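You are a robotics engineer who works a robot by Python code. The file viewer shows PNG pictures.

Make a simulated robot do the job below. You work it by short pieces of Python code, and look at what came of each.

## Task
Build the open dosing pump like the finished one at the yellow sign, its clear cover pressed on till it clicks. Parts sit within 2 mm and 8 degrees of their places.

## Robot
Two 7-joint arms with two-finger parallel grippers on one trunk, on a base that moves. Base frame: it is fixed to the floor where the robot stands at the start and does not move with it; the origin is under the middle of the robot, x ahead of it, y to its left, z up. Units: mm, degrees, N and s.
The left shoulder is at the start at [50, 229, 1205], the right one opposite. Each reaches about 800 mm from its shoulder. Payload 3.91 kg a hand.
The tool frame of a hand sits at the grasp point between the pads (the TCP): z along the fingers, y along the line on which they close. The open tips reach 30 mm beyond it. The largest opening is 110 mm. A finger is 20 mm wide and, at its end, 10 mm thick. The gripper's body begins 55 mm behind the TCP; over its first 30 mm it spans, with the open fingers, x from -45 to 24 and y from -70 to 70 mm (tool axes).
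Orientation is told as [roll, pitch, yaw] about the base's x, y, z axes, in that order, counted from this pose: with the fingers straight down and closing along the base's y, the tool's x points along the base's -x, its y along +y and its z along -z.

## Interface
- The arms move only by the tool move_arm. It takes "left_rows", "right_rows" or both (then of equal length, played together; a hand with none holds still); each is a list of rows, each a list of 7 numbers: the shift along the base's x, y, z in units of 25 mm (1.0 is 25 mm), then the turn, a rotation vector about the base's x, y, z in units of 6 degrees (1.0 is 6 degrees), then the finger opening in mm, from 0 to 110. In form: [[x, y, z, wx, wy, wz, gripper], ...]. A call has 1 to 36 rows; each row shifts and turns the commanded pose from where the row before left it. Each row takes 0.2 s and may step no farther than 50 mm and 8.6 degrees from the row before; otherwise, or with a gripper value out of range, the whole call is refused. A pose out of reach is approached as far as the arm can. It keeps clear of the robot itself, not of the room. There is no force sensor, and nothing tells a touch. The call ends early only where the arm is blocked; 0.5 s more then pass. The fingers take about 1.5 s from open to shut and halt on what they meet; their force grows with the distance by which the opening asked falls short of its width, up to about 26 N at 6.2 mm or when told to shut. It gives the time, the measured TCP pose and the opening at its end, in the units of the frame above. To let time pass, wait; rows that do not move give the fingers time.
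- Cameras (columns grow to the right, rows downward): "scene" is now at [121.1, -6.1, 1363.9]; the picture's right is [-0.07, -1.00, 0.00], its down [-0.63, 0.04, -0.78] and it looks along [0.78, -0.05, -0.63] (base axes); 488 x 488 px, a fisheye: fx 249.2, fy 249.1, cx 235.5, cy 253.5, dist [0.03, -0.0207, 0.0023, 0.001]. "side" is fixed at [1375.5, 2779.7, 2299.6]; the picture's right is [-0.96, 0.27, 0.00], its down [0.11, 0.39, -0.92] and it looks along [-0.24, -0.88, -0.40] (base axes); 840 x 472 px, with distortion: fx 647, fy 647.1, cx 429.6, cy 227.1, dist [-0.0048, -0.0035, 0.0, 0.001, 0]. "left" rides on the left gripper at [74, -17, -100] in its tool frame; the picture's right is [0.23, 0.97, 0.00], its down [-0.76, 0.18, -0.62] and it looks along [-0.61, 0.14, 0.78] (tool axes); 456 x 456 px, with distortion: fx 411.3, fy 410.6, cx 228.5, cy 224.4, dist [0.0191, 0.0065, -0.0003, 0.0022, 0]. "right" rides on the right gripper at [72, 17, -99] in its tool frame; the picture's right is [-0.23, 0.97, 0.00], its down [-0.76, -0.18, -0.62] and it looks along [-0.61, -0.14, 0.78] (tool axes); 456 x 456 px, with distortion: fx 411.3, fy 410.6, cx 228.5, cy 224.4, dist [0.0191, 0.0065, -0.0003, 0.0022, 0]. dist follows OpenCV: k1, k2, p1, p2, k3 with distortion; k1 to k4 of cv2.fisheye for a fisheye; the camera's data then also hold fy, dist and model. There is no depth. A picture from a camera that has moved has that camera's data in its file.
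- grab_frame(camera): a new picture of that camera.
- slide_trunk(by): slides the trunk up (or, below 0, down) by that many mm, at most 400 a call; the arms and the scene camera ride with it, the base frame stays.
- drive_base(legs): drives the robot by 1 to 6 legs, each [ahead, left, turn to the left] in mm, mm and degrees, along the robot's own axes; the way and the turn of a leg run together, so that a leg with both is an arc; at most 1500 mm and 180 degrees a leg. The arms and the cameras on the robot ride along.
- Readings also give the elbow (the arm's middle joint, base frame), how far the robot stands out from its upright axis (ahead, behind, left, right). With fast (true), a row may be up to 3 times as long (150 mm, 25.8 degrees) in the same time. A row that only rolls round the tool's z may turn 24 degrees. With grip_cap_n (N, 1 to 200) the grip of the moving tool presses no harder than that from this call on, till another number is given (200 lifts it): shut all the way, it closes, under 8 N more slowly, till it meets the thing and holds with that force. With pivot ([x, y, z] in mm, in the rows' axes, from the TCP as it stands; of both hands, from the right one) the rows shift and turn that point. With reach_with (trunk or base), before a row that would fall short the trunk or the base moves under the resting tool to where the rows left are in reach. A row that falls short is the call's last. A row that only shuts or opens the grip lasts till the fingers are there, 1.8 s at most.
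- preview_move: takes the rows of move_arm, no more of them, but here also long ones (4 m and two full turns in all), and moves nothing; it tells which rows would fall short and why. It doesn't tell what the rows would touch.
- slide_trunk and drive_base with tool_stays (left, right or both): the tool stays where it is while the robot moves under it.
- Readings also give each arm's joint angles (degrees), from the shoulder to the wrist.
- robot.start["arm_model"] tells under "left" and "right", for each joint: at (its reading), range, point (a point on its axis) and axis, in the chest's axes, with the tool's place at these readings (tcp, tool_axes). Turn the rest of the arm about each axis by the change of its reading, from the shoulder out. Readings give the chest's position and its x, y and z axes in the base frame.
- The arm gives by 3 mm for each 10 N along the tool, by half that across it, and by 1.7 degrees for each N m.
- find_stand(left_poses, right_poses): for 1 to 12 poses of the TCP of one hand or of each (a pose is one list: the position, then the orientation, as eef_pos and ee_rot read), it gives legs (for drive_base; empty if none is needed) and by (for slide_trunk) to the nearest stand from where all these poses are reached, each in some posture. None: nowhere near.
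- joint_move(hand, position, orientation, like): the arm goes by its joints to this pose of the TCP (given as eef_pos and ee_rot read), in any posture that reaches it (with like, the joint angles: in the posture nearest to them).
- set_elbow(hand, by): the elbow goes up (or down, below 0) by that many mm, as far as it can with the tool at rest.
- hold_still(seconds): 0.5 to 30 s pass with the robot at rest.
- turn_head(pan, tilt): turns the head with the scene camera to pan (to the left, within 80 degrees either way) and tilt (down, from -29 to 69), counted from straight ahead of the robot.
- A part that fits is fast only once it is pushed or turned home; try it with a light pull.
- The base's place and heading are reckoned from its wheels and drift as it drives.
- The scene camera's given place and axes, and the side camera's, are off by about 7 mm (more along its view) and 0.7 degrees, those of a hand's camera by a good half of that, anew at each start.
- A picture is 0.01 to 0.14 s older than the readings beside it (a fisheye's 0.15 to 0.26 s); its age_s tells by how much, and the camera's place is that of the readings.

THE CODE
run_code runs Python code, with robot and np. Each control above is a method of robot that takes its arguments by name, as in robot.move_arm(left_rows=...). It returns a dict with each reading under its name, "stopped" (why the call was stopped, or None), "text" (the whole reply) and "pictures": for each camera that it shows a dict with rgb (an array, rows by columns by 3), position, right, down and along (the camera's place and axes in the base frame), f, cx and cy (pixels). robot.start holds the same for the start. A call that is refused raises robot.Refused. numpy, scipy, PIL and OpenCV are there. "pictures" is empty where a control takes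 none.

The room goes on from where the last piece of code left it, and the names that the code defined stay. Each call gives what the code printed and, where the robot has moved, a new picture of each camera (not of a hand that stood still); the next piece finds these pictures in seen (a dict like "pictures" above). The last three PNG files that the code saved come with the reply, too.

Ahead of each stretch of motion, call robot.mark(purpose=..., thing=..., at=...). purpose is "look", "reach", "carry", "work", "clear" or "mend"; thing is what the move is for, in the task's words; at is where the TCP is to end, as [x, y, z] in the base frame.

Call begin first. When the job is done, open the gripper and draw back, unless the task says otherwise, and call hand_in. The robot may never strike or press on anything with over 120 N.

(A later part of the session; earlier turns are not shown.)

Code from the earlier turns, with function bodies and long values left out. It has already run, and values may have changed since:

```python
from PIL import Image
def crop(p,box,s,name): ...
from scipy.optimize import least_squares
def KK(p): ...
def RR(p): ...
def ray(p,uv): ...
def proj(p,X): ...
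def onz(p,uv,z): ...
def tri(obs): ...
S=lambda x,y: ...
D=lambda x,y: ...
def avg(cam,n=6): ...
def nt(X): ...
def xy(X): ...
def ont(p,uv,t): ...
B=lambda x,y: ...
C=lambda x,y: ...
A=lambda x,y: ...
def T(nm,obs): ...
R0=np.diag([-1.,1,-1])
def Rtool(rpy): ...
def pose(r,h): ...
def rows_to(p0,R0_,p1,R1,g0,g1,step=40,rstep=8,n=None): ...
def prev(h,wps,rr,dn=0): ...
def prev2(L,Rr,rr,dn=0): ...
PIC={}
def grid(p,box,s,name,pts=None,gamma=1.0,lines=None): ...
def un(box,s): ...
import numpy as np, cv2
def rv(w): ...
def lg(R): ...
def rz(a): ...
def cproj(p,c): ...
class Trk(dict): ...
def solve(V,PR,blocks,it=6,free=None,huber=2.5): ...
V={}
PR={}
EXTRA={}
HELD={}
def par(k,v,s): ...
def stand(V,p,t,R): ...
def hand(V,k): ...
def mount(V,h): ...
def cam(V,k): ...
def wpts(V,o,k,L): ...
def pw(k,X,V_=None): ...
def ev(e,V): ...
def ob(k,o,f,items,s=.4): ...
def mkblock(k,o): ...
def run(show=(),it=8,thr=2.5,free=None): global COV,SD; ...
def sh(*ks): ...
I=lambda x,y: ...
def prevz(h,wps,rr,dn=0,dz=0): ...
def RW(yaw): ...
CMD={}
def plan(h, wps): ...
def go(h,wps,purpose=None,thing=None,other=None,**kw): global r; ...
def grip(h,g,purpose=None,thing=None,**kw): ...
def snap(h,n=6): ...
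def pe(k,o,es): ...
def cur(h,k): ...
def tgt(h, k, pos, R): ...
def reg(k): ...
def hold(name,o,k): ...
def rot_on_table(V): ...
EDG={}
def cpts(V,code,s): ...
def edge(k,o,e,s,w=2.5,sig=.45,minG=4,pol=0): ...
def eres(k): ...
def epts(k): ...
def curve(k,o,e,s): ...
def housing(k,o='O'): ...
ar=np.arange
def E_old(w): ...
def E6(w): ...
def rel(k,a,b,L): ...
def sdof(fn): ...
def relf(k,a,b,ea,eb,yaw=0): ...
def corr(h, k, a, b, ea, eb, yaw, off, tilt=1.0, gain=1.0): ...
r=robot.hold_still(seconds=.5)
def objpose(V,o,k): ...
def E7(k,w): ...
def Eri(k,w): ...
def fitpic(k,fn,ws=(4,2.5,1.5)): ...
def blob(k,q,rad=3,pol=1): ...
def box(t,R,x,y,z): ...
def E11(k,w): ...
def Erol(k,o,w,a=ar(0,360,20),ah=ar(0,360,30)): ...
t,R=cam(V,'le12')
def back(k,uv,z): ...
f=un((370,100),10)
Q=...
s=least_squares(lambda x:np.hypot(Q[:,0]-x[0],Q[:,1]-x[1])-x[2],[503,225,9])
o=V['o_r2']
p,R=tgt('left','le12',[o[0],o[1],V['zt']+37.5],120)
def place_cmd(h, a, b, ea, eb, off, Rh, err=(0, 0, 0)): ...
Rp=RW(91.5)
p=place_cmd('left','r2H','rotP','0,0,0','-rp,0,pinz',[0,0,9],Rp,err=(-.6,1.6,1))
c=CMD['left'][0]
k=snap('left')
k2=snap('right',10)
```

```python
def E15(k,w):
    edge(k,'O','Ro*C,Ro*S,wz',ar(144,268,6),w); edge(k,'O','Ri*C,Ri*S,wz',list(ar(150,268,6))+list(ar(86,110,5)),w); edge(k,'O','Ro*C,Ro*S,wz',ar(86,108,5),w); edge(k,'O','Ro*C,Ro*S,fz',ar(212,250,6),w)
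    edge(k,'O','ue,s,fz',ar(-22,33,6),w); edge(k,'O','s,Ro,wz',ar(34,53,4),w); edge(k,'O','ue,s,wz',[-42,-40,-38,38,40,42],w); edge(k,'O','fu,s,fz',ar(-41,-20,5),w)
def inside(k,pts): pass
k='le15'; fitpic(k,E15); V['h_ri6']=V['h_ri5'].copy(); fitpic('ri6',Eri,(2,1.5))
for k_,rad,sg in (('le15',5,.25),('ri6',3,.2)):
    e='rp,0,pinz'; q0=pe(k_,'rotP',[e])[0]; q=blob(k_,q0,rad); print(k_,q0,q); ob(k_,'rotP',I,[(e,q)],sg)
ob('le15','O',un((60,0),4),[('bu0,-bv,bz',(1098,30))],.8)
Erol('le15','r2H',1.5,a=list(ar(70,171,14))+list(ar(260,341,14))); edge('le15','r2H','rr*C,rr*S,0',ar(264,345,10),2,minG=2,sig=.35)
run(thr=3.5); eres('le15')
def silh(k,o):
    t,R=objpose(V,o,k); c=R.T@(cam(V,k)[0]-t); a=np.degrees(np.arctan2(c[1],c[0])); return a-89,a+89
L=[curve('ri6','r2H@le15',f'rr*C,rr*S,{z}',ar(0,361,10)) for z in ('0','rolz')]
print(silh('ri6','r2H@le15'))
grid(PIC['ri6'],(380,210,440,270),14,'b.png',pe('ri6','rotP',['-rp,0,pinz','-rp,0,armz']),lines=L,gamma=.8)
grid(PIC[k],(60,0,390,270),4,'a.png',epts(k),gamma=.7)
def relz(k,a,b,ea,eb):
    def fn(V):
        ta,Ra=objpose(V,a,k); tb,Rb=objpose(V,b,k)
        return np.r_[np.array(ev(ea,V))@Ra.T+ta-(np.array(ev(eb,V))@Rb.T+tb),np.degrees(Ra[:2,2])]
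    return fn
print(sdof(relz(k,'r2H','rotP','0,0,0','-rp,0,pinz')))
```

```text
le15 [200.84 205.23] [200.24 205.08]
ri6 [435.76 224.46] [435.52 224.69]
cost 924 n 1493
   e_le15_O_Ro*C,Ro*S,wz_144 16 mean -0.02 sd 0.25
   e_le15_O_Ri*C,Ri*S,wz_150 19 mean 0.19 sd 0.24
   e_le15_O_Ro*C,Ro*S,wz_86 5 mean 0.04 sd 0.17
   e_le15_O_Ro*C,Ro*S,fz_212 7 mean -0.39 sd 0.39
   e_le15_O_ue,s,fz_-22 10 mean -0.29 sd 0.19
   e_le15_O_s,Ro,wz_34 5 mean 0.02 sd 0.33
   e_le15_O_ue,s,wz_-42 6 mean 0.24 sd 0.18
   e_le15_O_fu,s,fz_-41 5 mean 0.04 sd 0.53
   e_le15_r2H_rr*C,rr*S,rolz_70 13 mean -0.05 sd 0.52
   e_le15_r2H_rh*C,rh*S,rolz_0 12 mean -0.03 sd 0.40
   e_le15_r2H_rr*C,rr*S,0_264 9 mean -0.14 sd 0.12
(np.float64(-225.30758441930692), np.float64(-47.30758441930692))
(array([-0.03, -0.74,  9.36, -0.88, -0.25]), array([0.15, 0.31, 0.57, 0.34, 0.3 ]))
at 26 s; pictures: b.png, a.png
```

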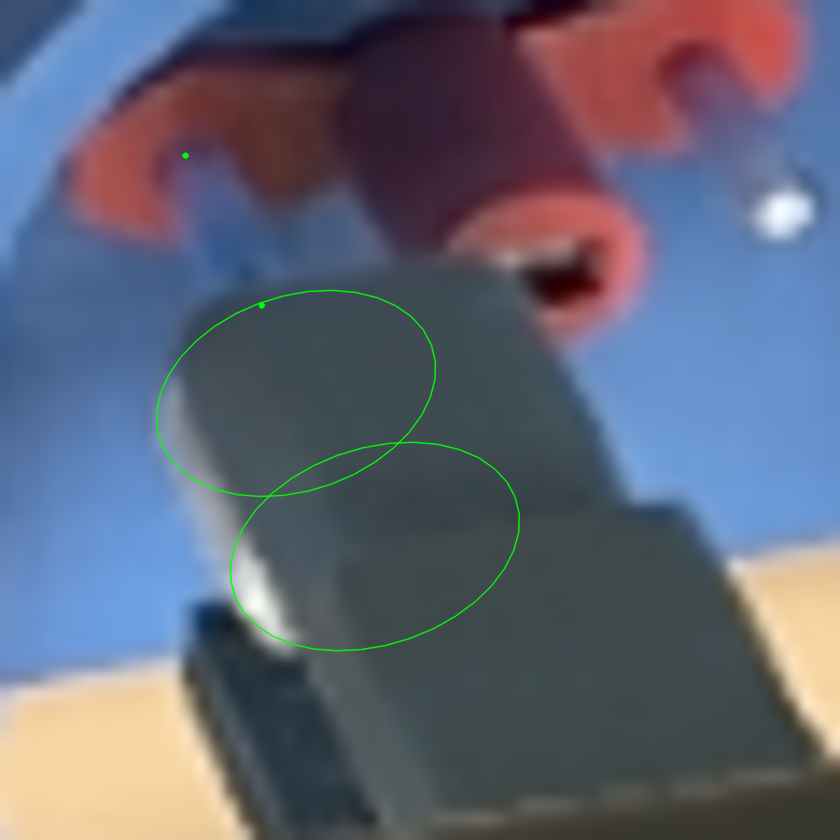

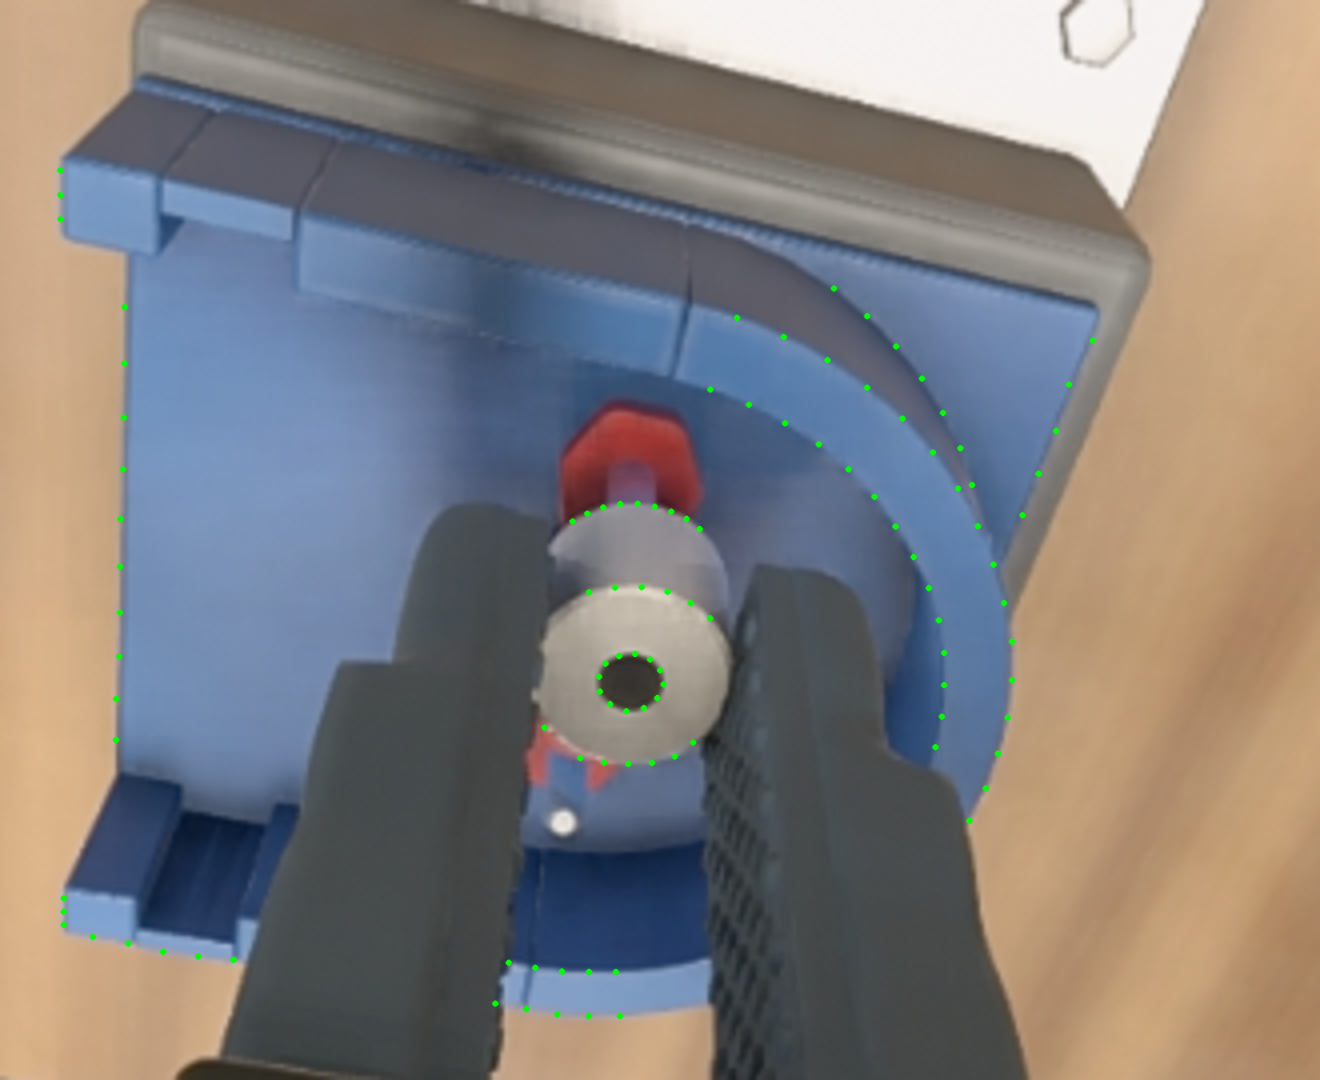

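```python
c,R=CMD['left'][0],CMD['left'][1]
go('left',[(c+[0,.55,-6.5],R,0,4),(c+[0,.55,-6.5],R,0,4),(c+[0,.55,-6.5],R,0,4)],'carry','a white roller')
def look_rol(E,o,pin,vis):
    k=snap('left'); fitpic(k,E,(5,3,1.5))
    q0=pe(k,'rotP',[vis])[0]; print('other pin',q0,blob(k,q0,5),'hole',pe(k,o,['0,0,rolz'])[0],blob(k,pe(k,o,['0,0,rolz'])[0],12,-1))
    print('rel',relz(k,o,'rotP','0,0,0',pin)(V),'h',V['h_'+k])
    grid(PIC[k],(60,0,390,290),3.6,'a.png',np.vstack([epts(k),pe(k,o,['0,0,rolz'])]),gamma=.7)
    return k
k=look_rol(E15,'r2H','-rp,0,pinz','rp,0,pinz')
```

```text
left rows 4 t 27.1 stopped None at [849.69 -49.81 967.3 ] err [-1.29  0.28  0.87] [ 0.  -0.1  0.2] open 16.8 j [87.3, -13.3, -97.6, 27.1, -85.1, 84.6, -48.1] chest z 1200.8
pic le16
other pin [200.38 214.07] [200.06 214.04] hole [217.2  169.63] [217.09 170.19]
rel [ 0.22 -0.73  2.91 -0.86 -0.2 ] h [ 0.89 -0.04  0.46  0.25  0.15  0.05]
at 27 s; pictures: scene, left, side, a.png
```

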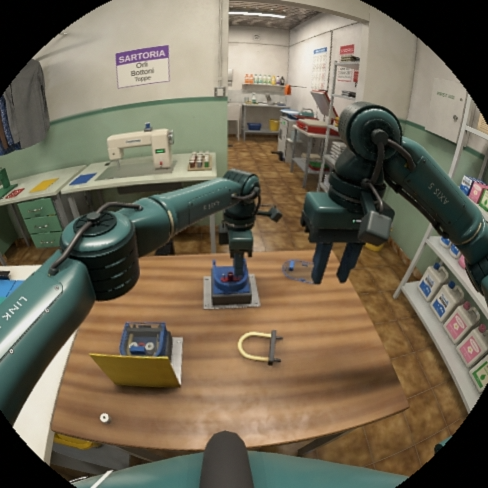

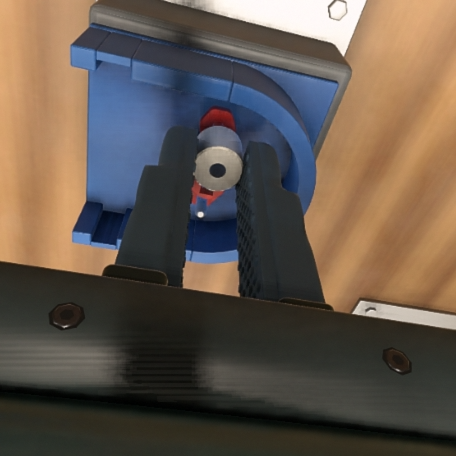

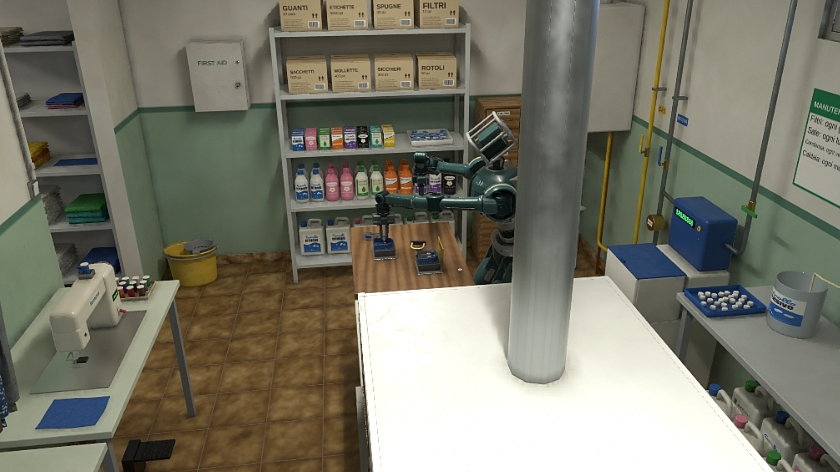

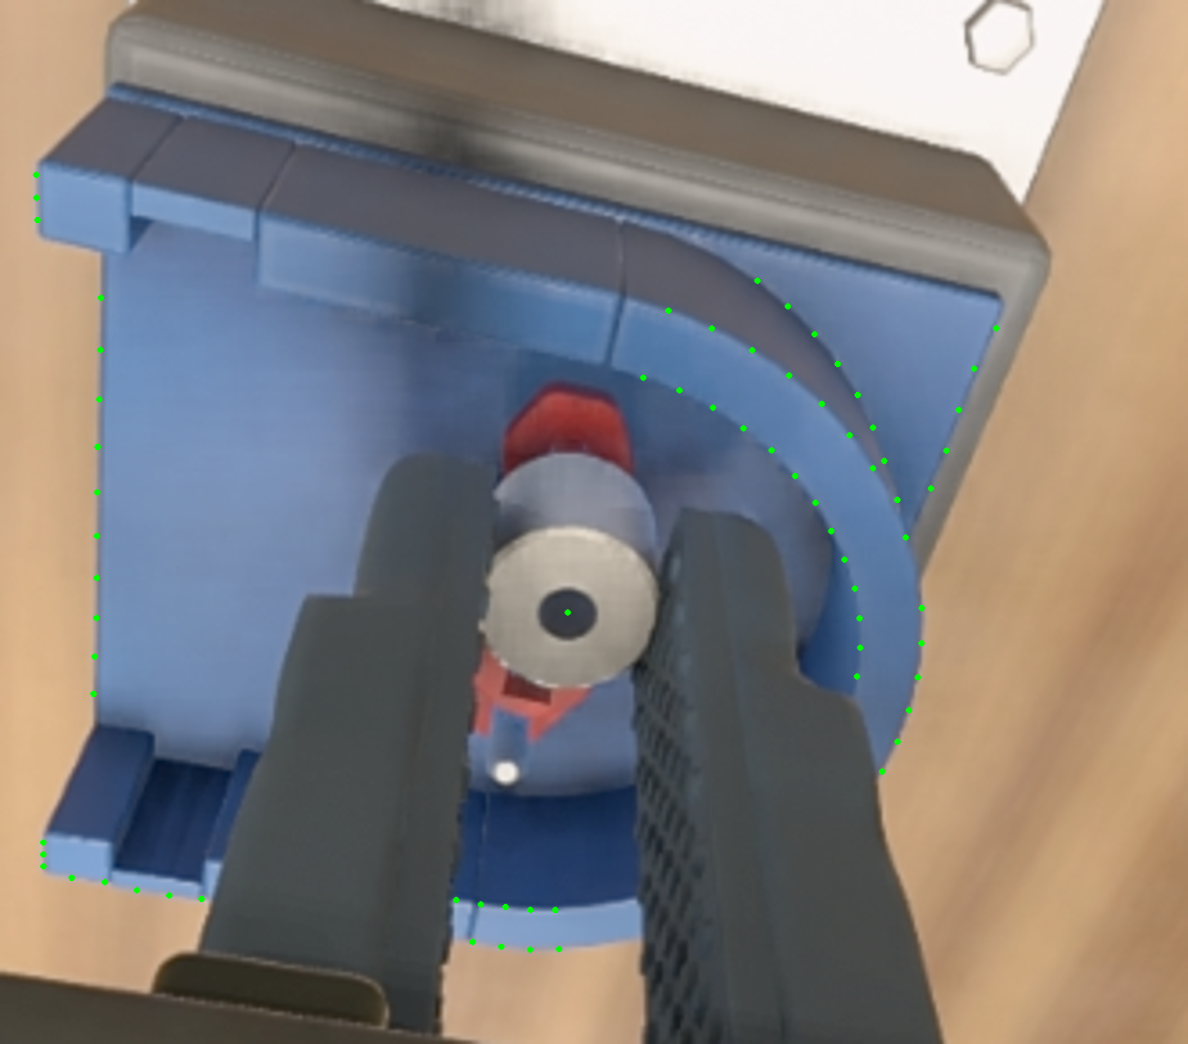

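```python
c,R=CMD['left'][0],CMD['left'][1]
go('left',[(c+[-.2,.6,-1],R,0,4),(c+[-.2,.6,-8],R,0,2.5),(c+[-.2,.6,-8],R,0,4)],'carry','a white roller')
k=look_rol(E15,'r2H','-rp,0,pinz','rp,0,pinz')
```

```text
left rows 5 t 28.2 stopped None at [850.13 -50.75 959.3 ] err [-0.64 -1.27  0.87] [ 0.1 -0.1  0.2] open 16.8 j [86.4, -13.5, -97.9, 26.6, -85.4, 83.8, -48.3] chest z 1200.8
pic le17
other pin [198.37 226.65] [198.41 225.94] hole [217.2  169.63] [217.13 170.16]
rel [-0.25 -0.4  -6.27 -0.96 -0.16] h [-0.08  1.26 -0.72  0.11  0.04  0.06]
at 28 s; pictures: scene, left, side, a.png
```

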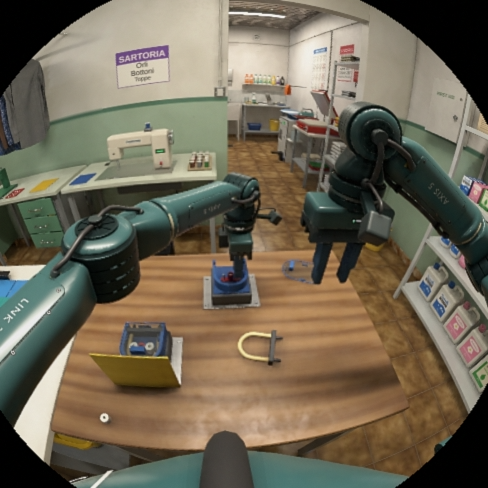

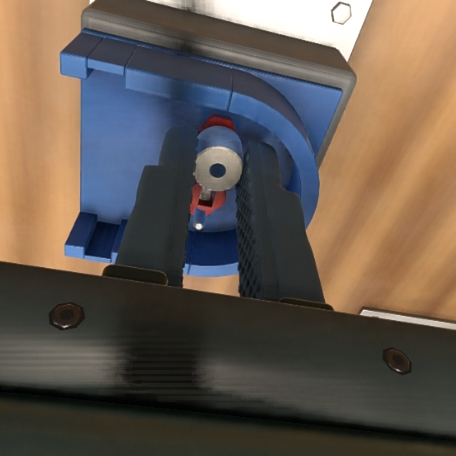

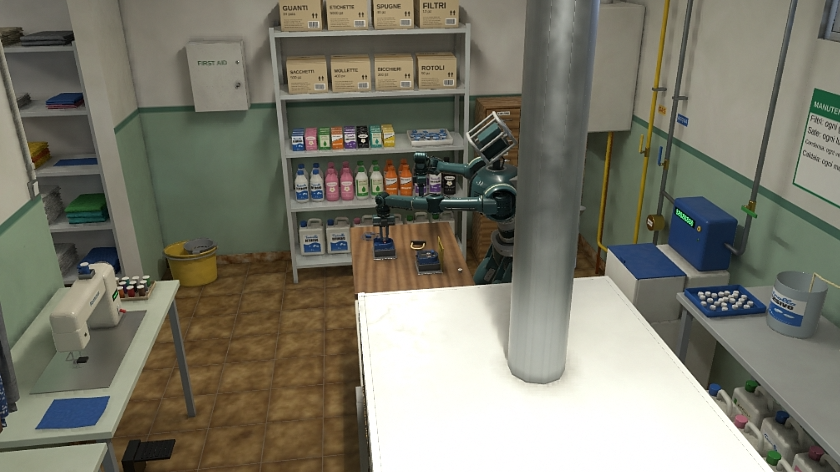

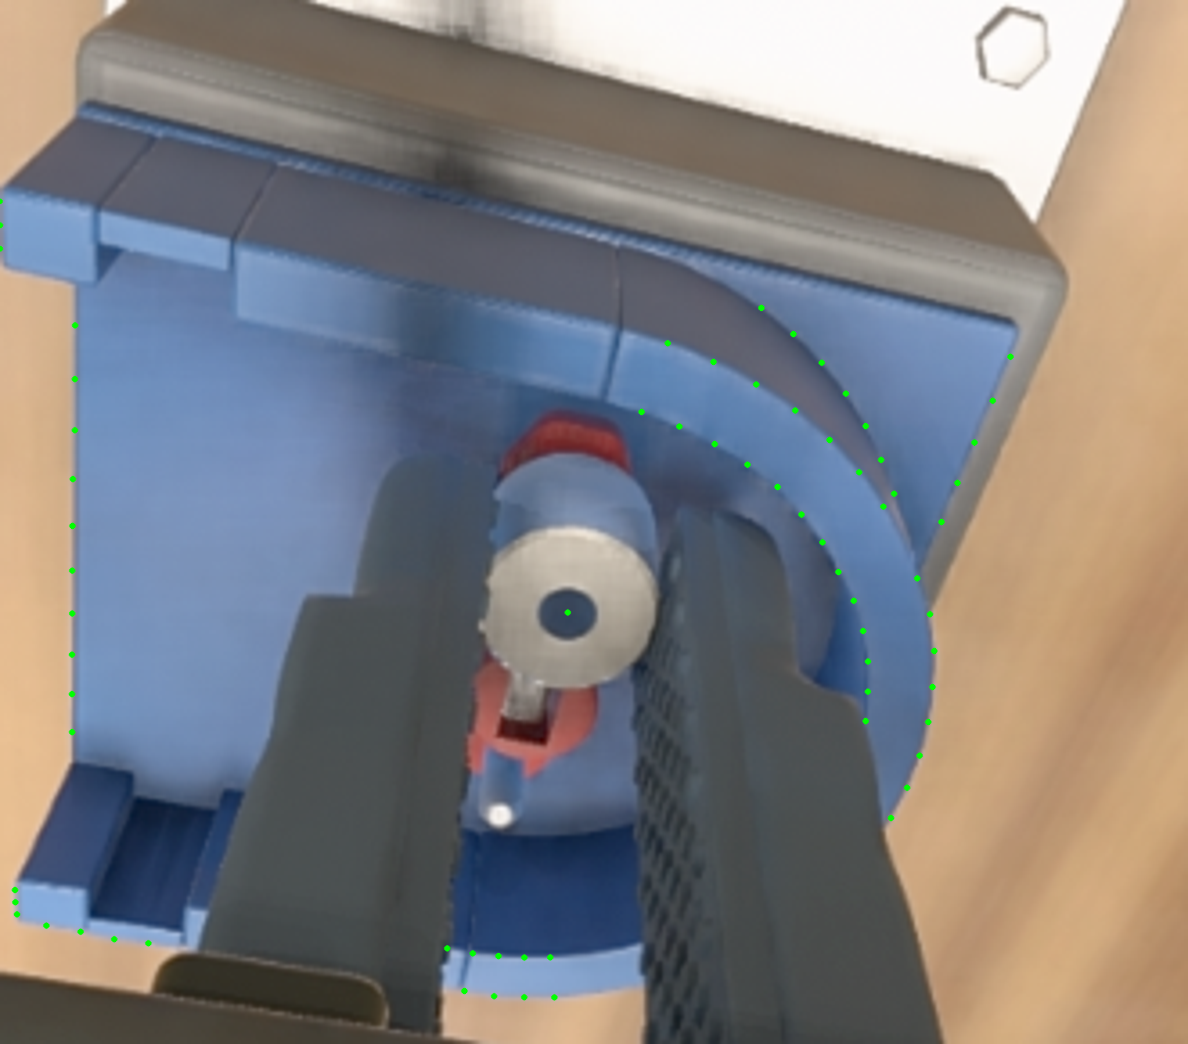

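```python
c,R=CMD['left'][0],CMD['left'][1]
go('left',[(c+[.1,.3,-12],R,0,3),(c+[.1,.3,-12],R,0,4),(c+[.1,.3,-12],R,0,4)],'work','a white roller')
k=look_rol(E15,'r2H','-rp,0,pinz','rp,0,pinz'); print(V['pinz']-V['armz'])
```

```text
left rows 7 t 29.7 stopped None at [851.31 -49.16 948.8 ] err [0.44 0.02 2.37] [ 0.  -0.1  0.2] open 16.8 j [85.3, -13.7, -98.2, 26.1, -85.7, 82.8, -48.7] chest z 1200.8
pic le18
other pin [197.62 241.11] [197.69 241.36] hole [217.2  169.63] [217.09 173.71]
rel [ -0.04   0.47 -16.41  -1.2   -0.36] h [-1.22  0.41 -0.37  0.41 -0.19  0.18]
16.820285088576362
at 30 s; pictures: scene, left, side, a.png
```

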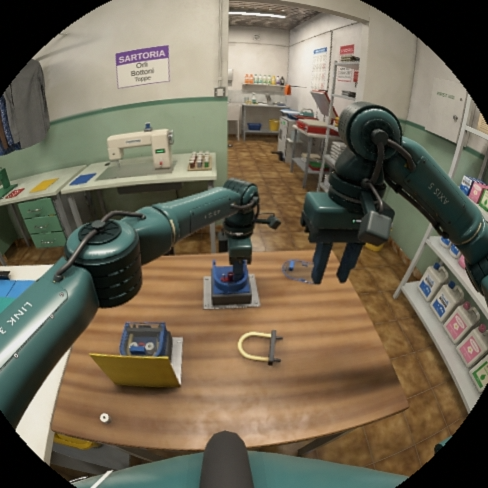

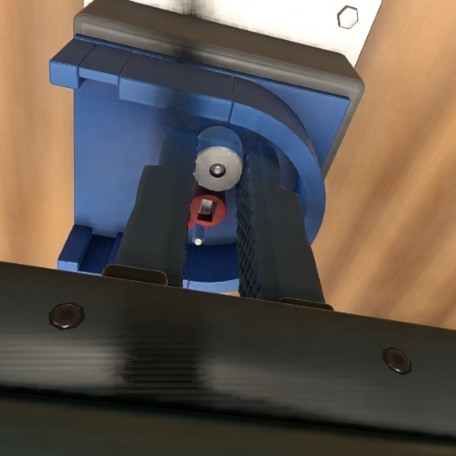

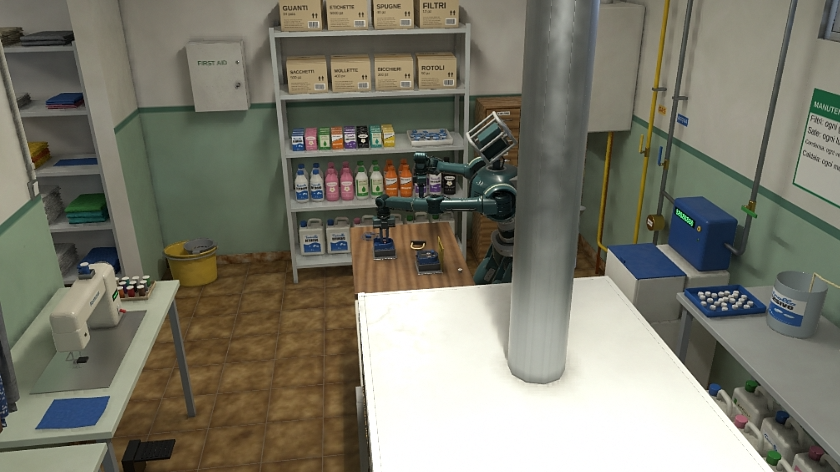

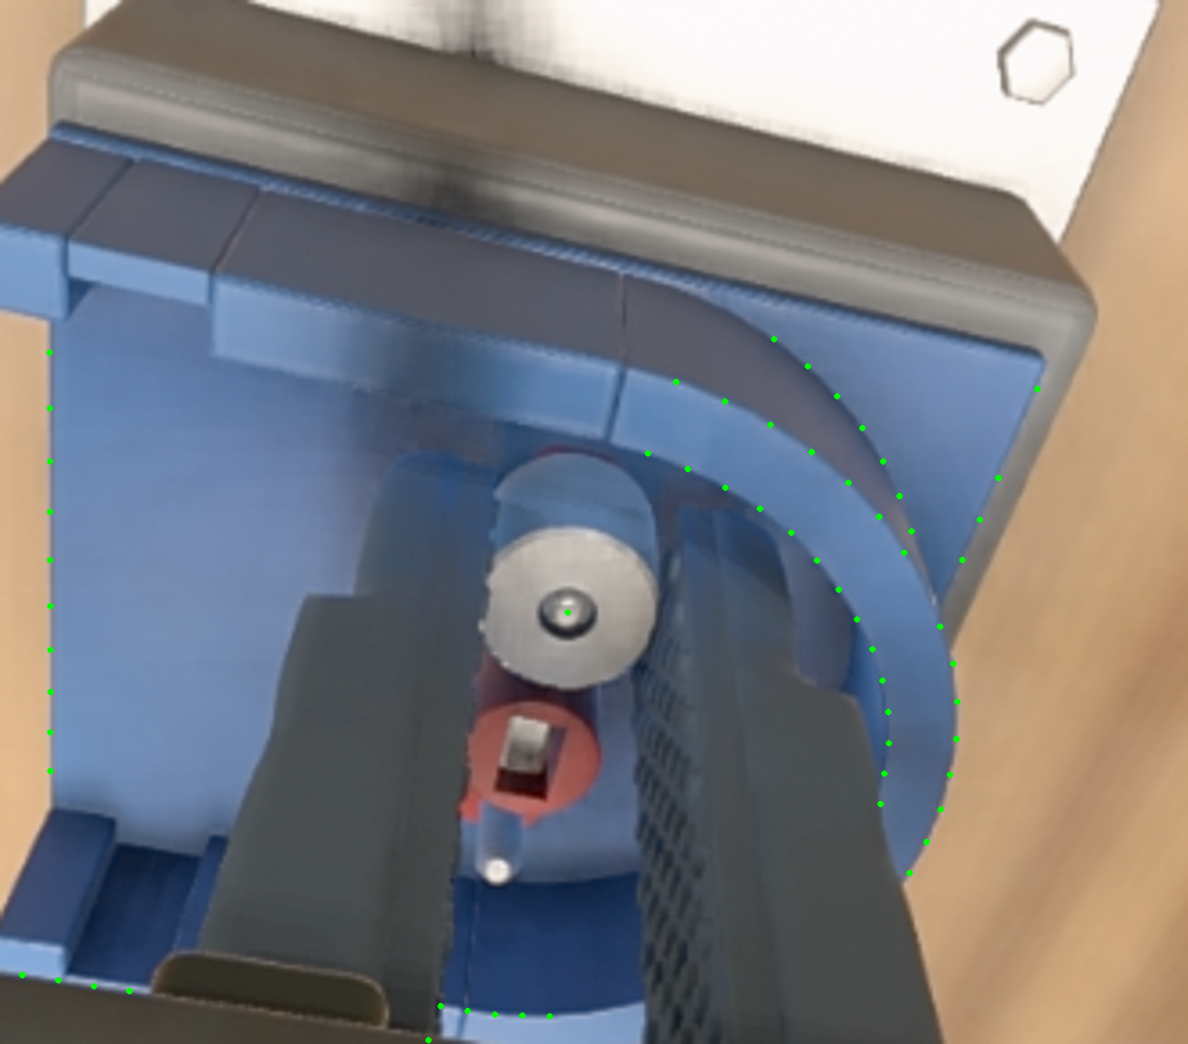

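```python
c,R=CMD['left'][0],CMD['left'][1]
go('left',[(c+[0,0,1.5],R,21.5,5),(c+[0,0,1.5],R,21.5,5),(c+[0,0,2],R,21.5,5),(c+[0,0,14],R,21.5,12),(c+[0,1,32],R,30,20)],'clear','a white roller')
k=snap('left')
z0=r['chest position'][2]
robot.mark(purpose='reach',thing='the second white roller',at=[round(float(x),1) for x in xy(CMD['left'][0]+[0,0,70])])
r=robot.slide_trunk(by=70); print(r['text'])
for h in CMD: print(h,nt(pose(r,h)[0])-CMD[h][0])
grid(PIC[k],(60,0,390,290),3.6,'a.png',pe(k,'rotP',['-rp,0,pinz','rp,0,pinz']),gamma=.7)
```

```text
left rows 5 t 31.2 stopped None at [848.5  -46.55 981.  ] err [-2.38  1.64  2.57] [ 0.01 -0.2   0.2 ] open 30.7 j [88.6, -11.5, -97.1, 30.4, -84.9, 85.4, -46.6] chest z 1200.8
pic le19
time: 32.6
left_eef_pos: [833.8, -171.5, 1047.3]
left_ee_rot: [-0.1, 0.0, 83.3]
left_opening: 30.7
left_joint angles: [89.2, -11.7, -98.5, 30.2, -83.3, 85.2, -46.7]
left_elbow: [627.5, 44.5, 1258.4]
right_eef_pos: [616.6, -264.1, 1196.8]
right_ee_rot: [0.0, -0.1, -8.3]
right_opening: 31.5
right_joint angles: [84.8, 40.4, -60.4, 115.0, -82.1, 115.4, -104.6]
right_elbow: [490.3, -503.3, 1256.4]
trunk travel left (down, up): [-490.0, 13.0]
robot x, y, heading: [255.9, -47.1, -8.2]
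stands out: [643.0, 295.0, 295.0, 486.0]
chest position: [259.3, -50.8, 1267.9]
chest axes: [[0.9895, -0.1442, -0.0003], [0.1442, 0.9895, 0.0001], [0.0003, -0.0001, 1.0]]
head pan, tilt: [-3.8, 39.0]
left [-0.97  0.33 68.87]
right [ 0.58 -0.41 69.69]
at 33 s; pictures: scene, right, left, side, a.png
```

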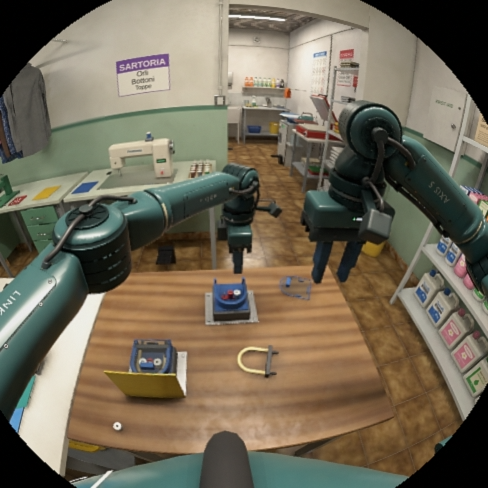

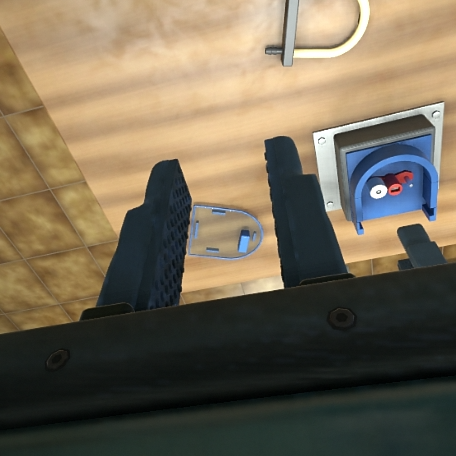

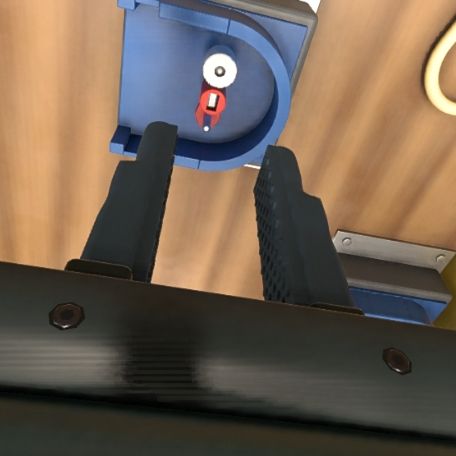

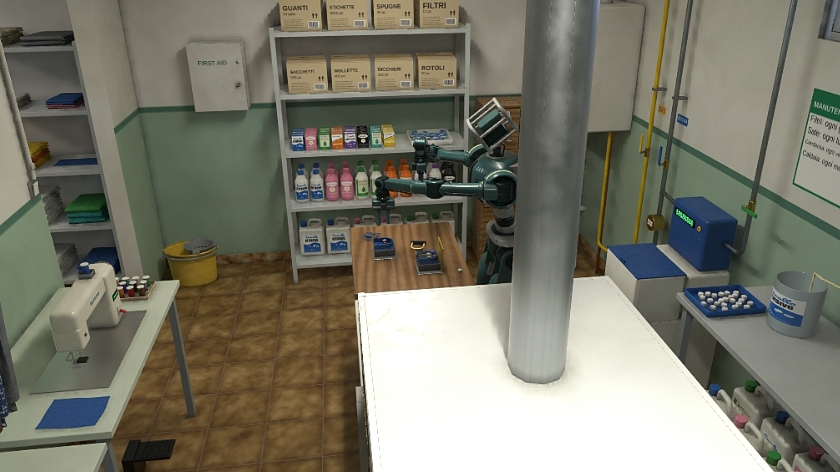

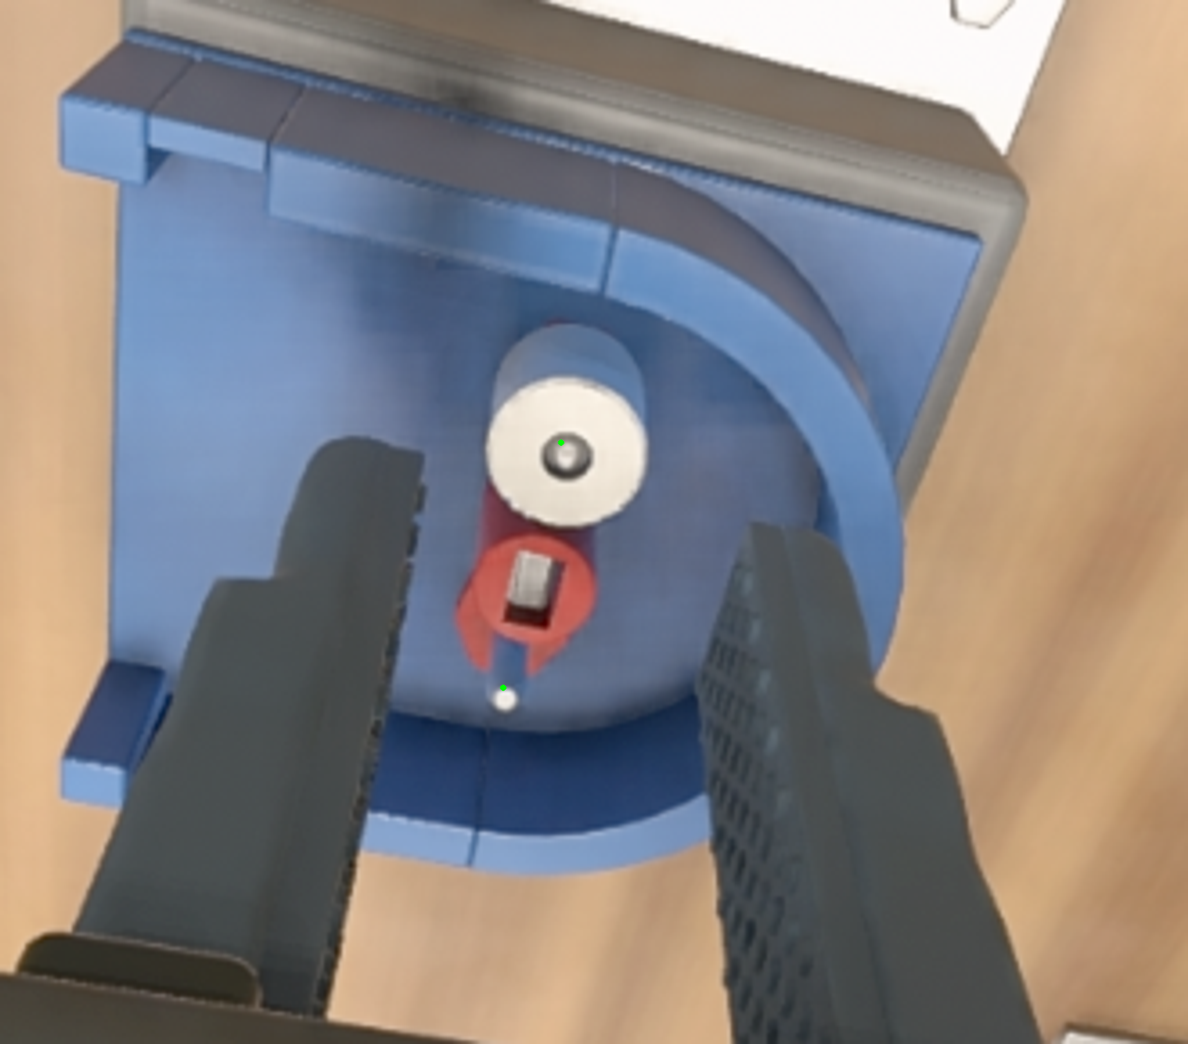

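```python
CMD['left'][0]=CMD['left'][0]+[0,0,68.5]; CMD['right'][0]=CMD['right'][0]+[0,0,69.7]
k=snap('left'); k2=snap('right',10); ks=snap('scene')
o=V['o_r1']; print(o)
ok=go('left',[([835,-20,1049],91,32,30),([640,265,1035],90,32,45),([560,318,1005],90,32,40),([512,305,960],90,32,40),([504,262,935],90,32,30),([o[0],o[1],925],90,32,20),([o[0],o[1],925],90,32,20)],'reach','the second white roller')
if ok:
    k=snap('left'); grid(PIC[k],(100,0,360,220),4.5,'a.png',pe(k,'r1',['0,0,rolz','0,0,0']),gamma=.8)
```

```text
pic le20
pic ri7
pic sc4
[503.35 224.45  -8.82]
left rows 20 t 37.1 stopped None at [500.55 225.34 927.7 ] err [-2.8   0.89  2.7 ] [-0.1 -0.   0.2] open 32.7 j [76.9, 67.6, -118.0, 140.8, -126.0, 70.1, -9.1] chest z 1270.0
pic le21
at 37 s; pictures: scene, left, side, a.png
```

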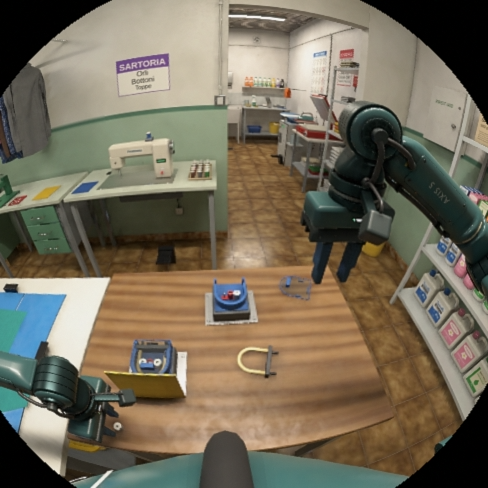

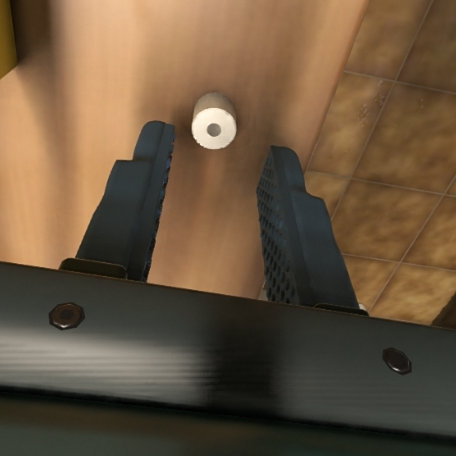

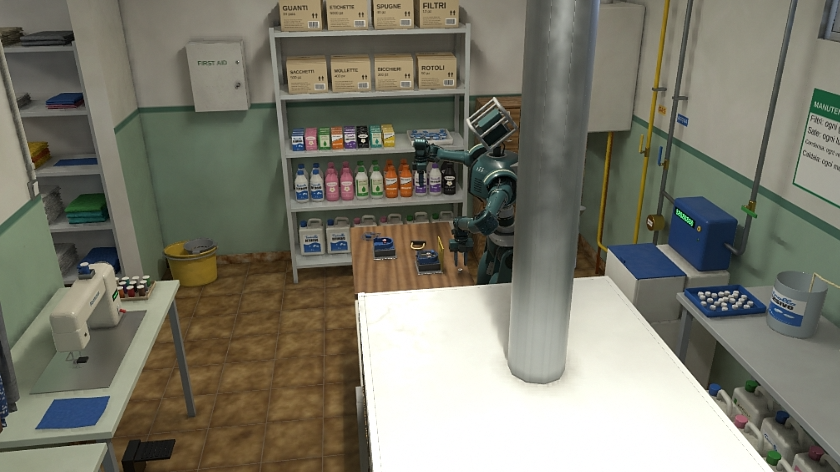

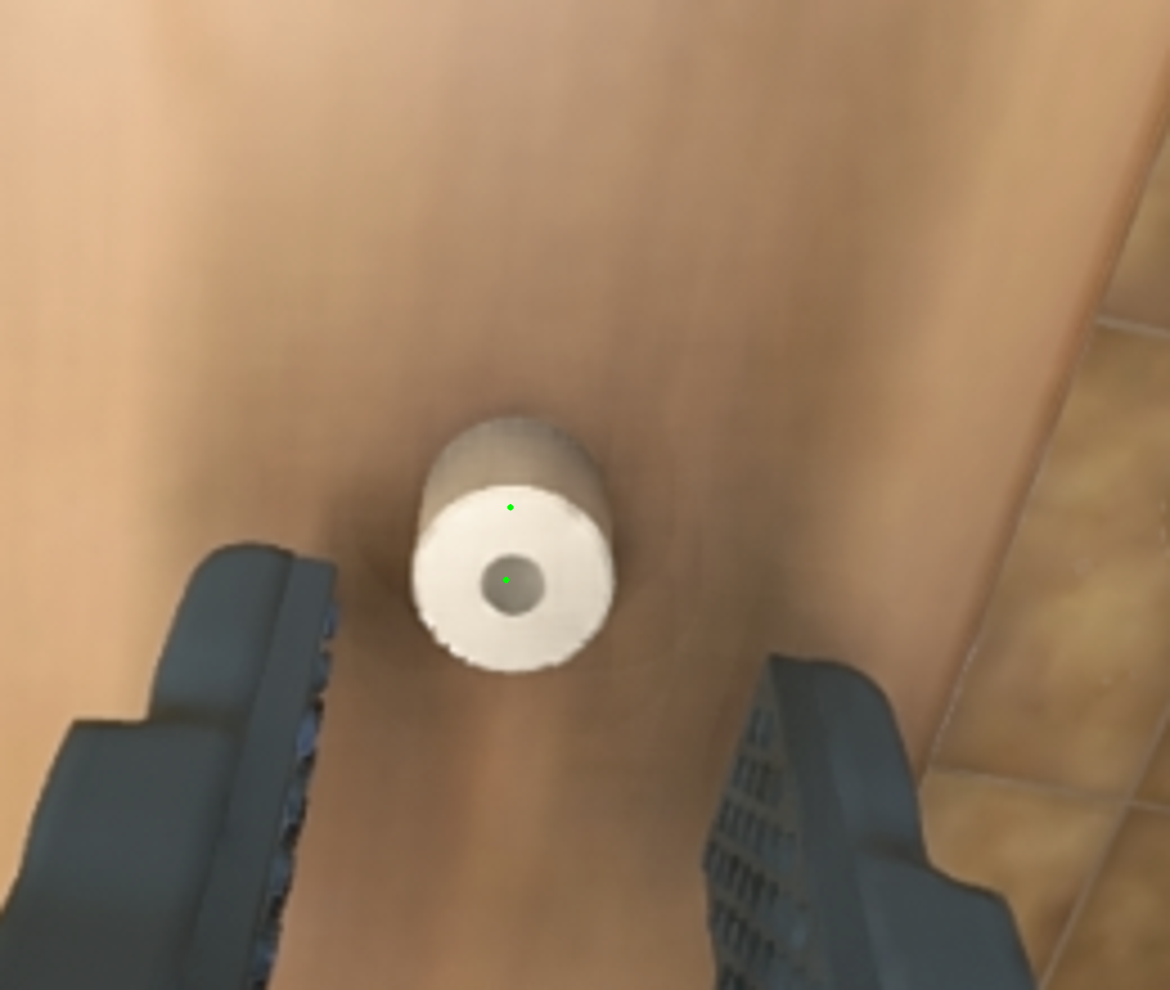

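```python
ob('le21','r1',un((100,0),4.5),[('0,0,rolz',(513,584))],.3); run(free=['h_le21'],thr=9)
def facing(k,o):
    t,R=objpose(V,o,k); c=R.T@(cam(V,k)[0]-t); return np.degrees(np.arctan2(c[1],c[0]))
a0=facing('le21','r1'); Erol('le21','r1',1.5); edge('le21','r1','rr*C,rr*S,0',a0+ar(-45,46,15),2,minG=2)
run(['o_r1','h_le21'],thr=3.5)
o=V['o_r1']; p,R=tgt('left','le21',[o[0],o[1],V['zt']+38.5],90)
go('left',[(p+[0,0,12],R,29,18),(p,R,28,6),(p,R,28,8)],'reach','the second white roller')
k=snap('left'); print(k, pe(k,'r1',['0,0,rolz']))
grip('left',0); k2=snap('left')
Image.fromarray(np.hstack([grid(PIC[q],(170,90,270,220),6,None,pe(q,'r1',['0,0,rolz']),gamma=.8) for q in (k,k2)])).save('a.png')
```

```text
cost 8 n 1744
cost 1131 n 1781
o_r1 [502.81 224.54 -13.86] +- [0.32 0.29 2.89]
h_le21 [ 0.1  -0.37  0.22  0.08 -0.05 -0.08] +- [0.3  0.31 0.38 0.1  0.1  0.1 ]
left rows 5 t 38.3 stopped None at [502.14 224.16 897.9 ] err [-3.36  0.13  3.08] [-0.12 -0.05  0.32] open 28.9 j [72.6, 64.9, -119.0, 136.4, -130.2, 66.9, -8.1] chest z 1270.0
pic le22
le22 [[215.   170.58]]
left rows 1 t 39.1 stopped None at [502.16 224.06 897.8 ] err [-3.35  0.03  2.98] [-0.12 -0.05  0.32] open 17.1 j [72.6, 64.9, -119.0, 136.3, -130.2, 66.9, -8.0] chest z 1270.0
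pic le23
at 39 s; pictures: scene, left, side, a.png
```

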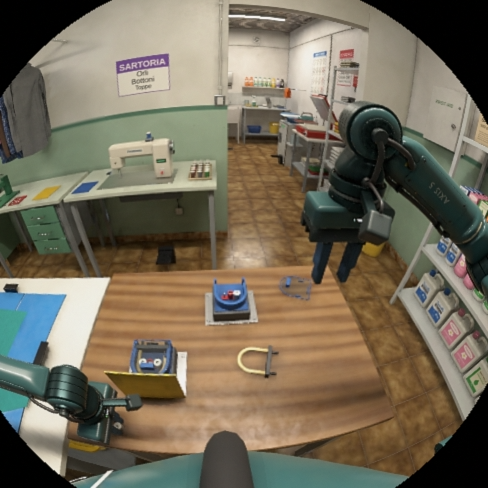

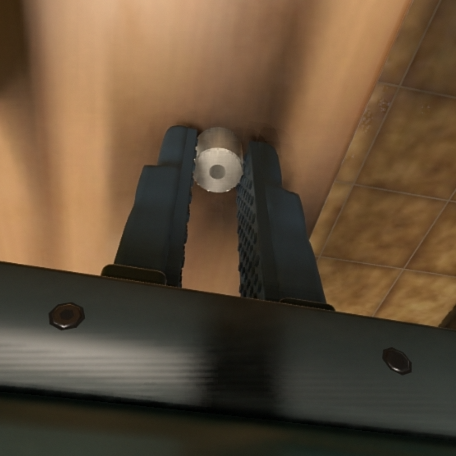

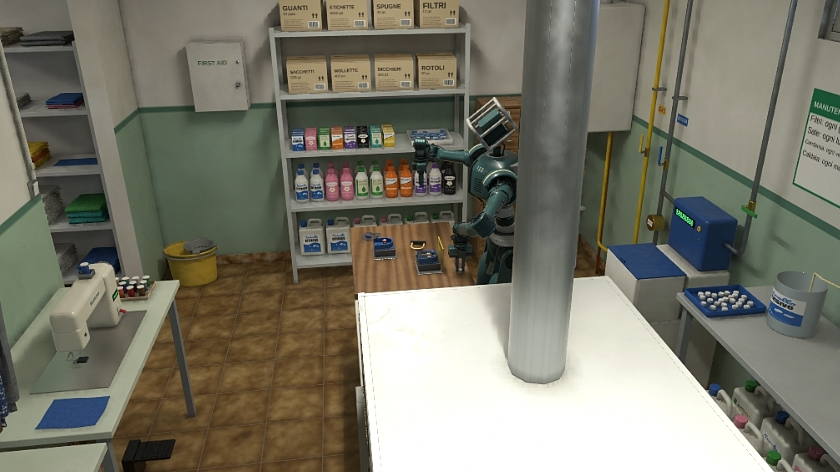

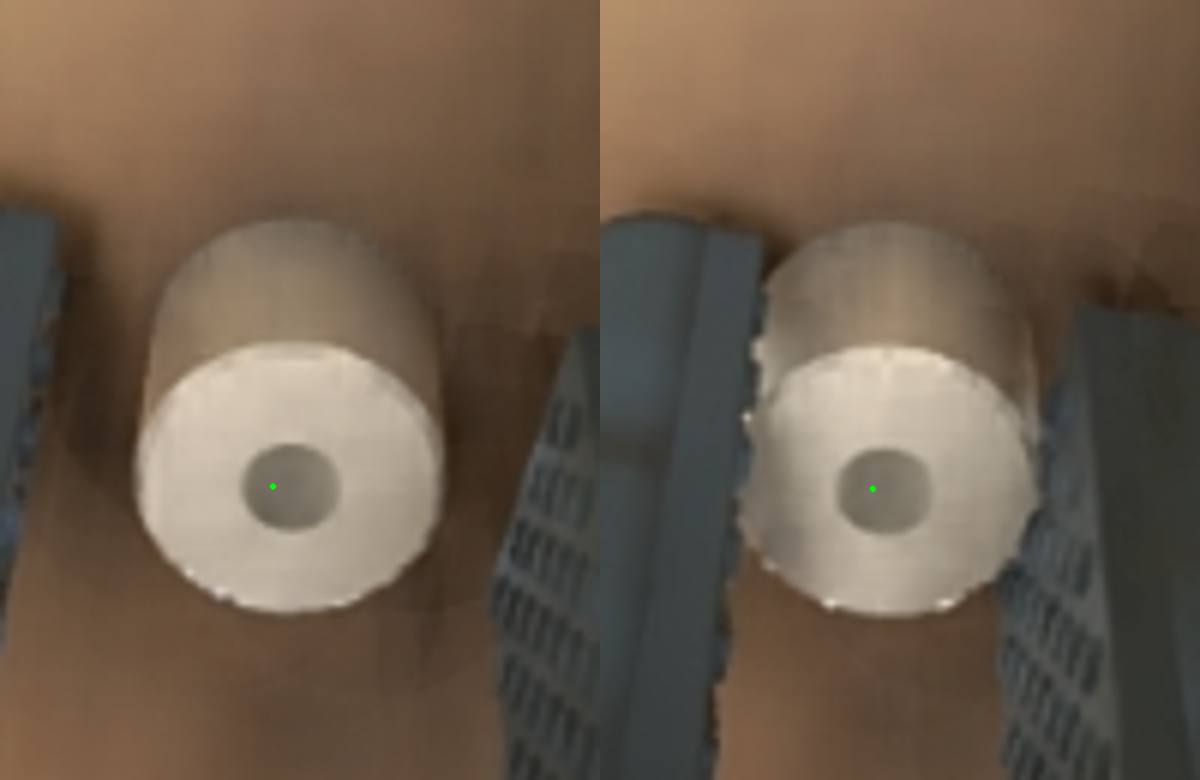

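```python
for o_ in ('r1','r2'):
    V['o_'+o_][2]=0; PR['o_'+o_]=(V['o_'+o_].copy(),np.array([40,40,.01]))
for key in [q for q,a in EDG.items() if a[1] in('r1','r2')]: EDG.pop(key); EXTRA.pop(key)
ob('le22','r1',un((170,90),6),[('0,0,rolz',(291,488))],.3); run(free=['h_le22'],thr=99)
for k_,o_ in (('le12','r2'),('le13','r2'),('le21','r1'),('le22','r1')):
    Erol(k_,o_,1.8); edge(k_,o_,'rr*C,rr*S,0',facing(k_,o_)+ar(-45,46,15),2,minG=2)
edge('le12','r1','rr*C,rr*S,rolz',ar(70,200,15),1.5); run(thr=3.5)
hold('r1H','r1','le22'); PR['o_r1H']=(PR['o_r1H'][0],np.array([3,3,3,1,1,.02])); PR['o_r2H']=(PR['o_r2H'][0],np.array([3,3,3,1,1,.02]))
ob('le23','r1H',un((170,90),6),[('0,0,rolz',(884-600,491))],.3); run(free=['o_r1H'],thr=99)
def Eheld(k,o,w=1.5):
    a0=facing(k,o); edge(k,o,'rh*C,rh*S,rolz',ar(0,360,30),w,sig=.35); edge(k,o,'rr*C,rr*S,rolz',np.r_[a0+ar(-42,43,14),a0+180+ar(-42,43,14)].round(),w,sig=.35); edge(k,o,'rr*C,rr*S,0',(a0+ar(-40,41,10)).round(),2,minG=2,sig=.35)
Eheld('le23','r1H')
EXTRA['same2223']=lambda V:np.r_[(hand(V,'le22')[0]-hand(V,'le23')[0])/.3,lg(hand(V,'le22')[1]@hand(V,'le23')[1].T)/.15]
EXTRA['r1T']=lambda V:np.array([(objpose(V,'r1H','le23')[0][2]-V['zt'])/.3])
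# rotor's place after the first roller, and the first roller's seat as a check of the calibration
o=V['o_rotP']; par('o_rotQ',o.copy(),[1,1,4,.3,.3,.3]); EXTRA['rotQz']=lambda V:np.array([(V['o_rotQ'][3]-V['o_rotP'][3])/.1])
def E19(k,w):
    edge(k,'O','Ro*C,Ro*S,wz',list(ar(165,268,6))+list(ar(90,118,6)),w); edge(k,'O','Ri*C,Ri*S,wz',list(ar(175,268,6))+list(ar(90,120,6)),w)
    edge(k,'O','ue,s,fz',ar(-22,33,6),w); edge(k,'O','s,Ro,wz',ar(3,15,4),w); edge(k,'O','s,Ri,wz',ar(3,15,4),w); edge(k,'O','ue,s,wz',[-42,-40,-38,38,40,42],w)
def E20(k,w):
    edge(k,'O','Ro*C,Ro*S,wz',ar(90,268,6),w); edge(k,'O','Ri*C,Ri*S,wz',ar(90,268,6),w); edge(k,'O','Ri*C,Ri*S,fz',ar(90,180,6),w)
    edge(k,'O','ue,s,fz',ar(-26,33,6),w); edge(k,'O','s,Ro,wz',ar(3,15,4),w); edge(k,'O','s,Ri,wz',ar(3,15,4),w)
fitpic('le19',E19,(5,3,1.5)); fitpic('le20',E20,(4,2.5,1.5))
for k_ in ('le19','le20'):
    for e in ('-rp,0,pinz','rp,0,pinz'):
        q0=pe(k_,'rotQ',[e])[0]; q=blob(k_,q0,4 if k_=='le19' else 2.6); print(k_,q0,q)
        if e[0]!='-': ob(k_,'rotQ',I,[(e,q)],.25)
run(['o_r1H','o_r2H','rr','rh','rolz','o_rotQ','o_rotP'],thr=3.5); eres('le23')
grid(PIC['le20'],(100,0,320,190),5,'b.png',np.vstack([epts('le20'),pe('le20','rotQ',['-rp,0,pinz','rp,0,pinz','0,0,hubz'])]),gamma=.8)
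Rp=RW(91.5); p=place_cmd('left','r1H','rotQ','0,0,0','rp,0,pinz',[0,0,9],Rp,err=(-1,.5,1)); print(p)
c=CMD['left'][0]
go('left',[(c+[0,1,20],90,0,20),([508,262,935],90,0,30),([516,305,962],90,0,40),([562,318,1005],90,0,40),([640,265,1030],90,0,45),([825,15,1005],91,0,45),(p+[-3,5,15],91.5,0,30),(p,Rp,0,10),(p,Rp,0,10),(p,Rp,0,10)],'carry','the second white roller')
k=snap('left'); k2=snap('right',10)
grid(PIC[k],(60,0,390,250),4,'a.png',pe(k,'r1H',['0,0,rolz']),lines=housing(k),gamma=.7)
```

```text
cost 1 n 1676
cost 1202 n 1831
cost 0 n 1833
le19 [216.28 125.98] [216.66 126.46]
le19 [200.09 193.86] [199.87 193.66]
le20 [218.92  70.6 ] [219.34  71.1 ]
le20 [205.96 128.35] [205.93 128.22]
cost 1356 n 2027
o_r1H [-0.48 -0.19 38.79  0.78  0.1   0.  ] +- [0.27 0.13 0.64 0.44 0.3  0.02]
o_r2H [-0.02 -0.23 38.94  0.95 -0.17 -0.  ] +- [0.26 0.11 0.63 0.33 0.24 0.02]
rr 9.02 +- [0.03]
rh 2.85 +- [0.02]
rolz 15.75 +- [0.11]
o_rotQ [850.33 -32.11  90.92  46.63   0.14  -0.02] +- [0.77 0.25 2.61 0.23 0.3  0.3 ]
o_rotP [850.3  -32.03  91.11  46.63   0.14  -0.02] +- [0.2  0.24 0.21 0.23 0.25 0.3 ]
   e_le23_r1H_rh*C,rh*S,rolz_0 12 mean 0.01 sd 0.49
   e_le23_r1H_rr*C,rr*S,rolz_-121 13 mean -0.01 sd 0.44
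   e_le23_r1H_rr*C,rr*S,0_-119 9 mean -0.00 sd 0.36
[850.88 -16.15 973.01]
left rows 24 t 44.0 stopped None at [849.37 -14.78 975.2 ] err [-1.5   1.37  2.19] [0.1 0.  0.2] open 17.1 j [82.4, -6.3, -100.3, 34.9, -86.7, 78.5, -46.9] chest z 1268.6
pic le24
pic ri8
at 44 s; pictures: scene, left, side, b.png, a.png
```

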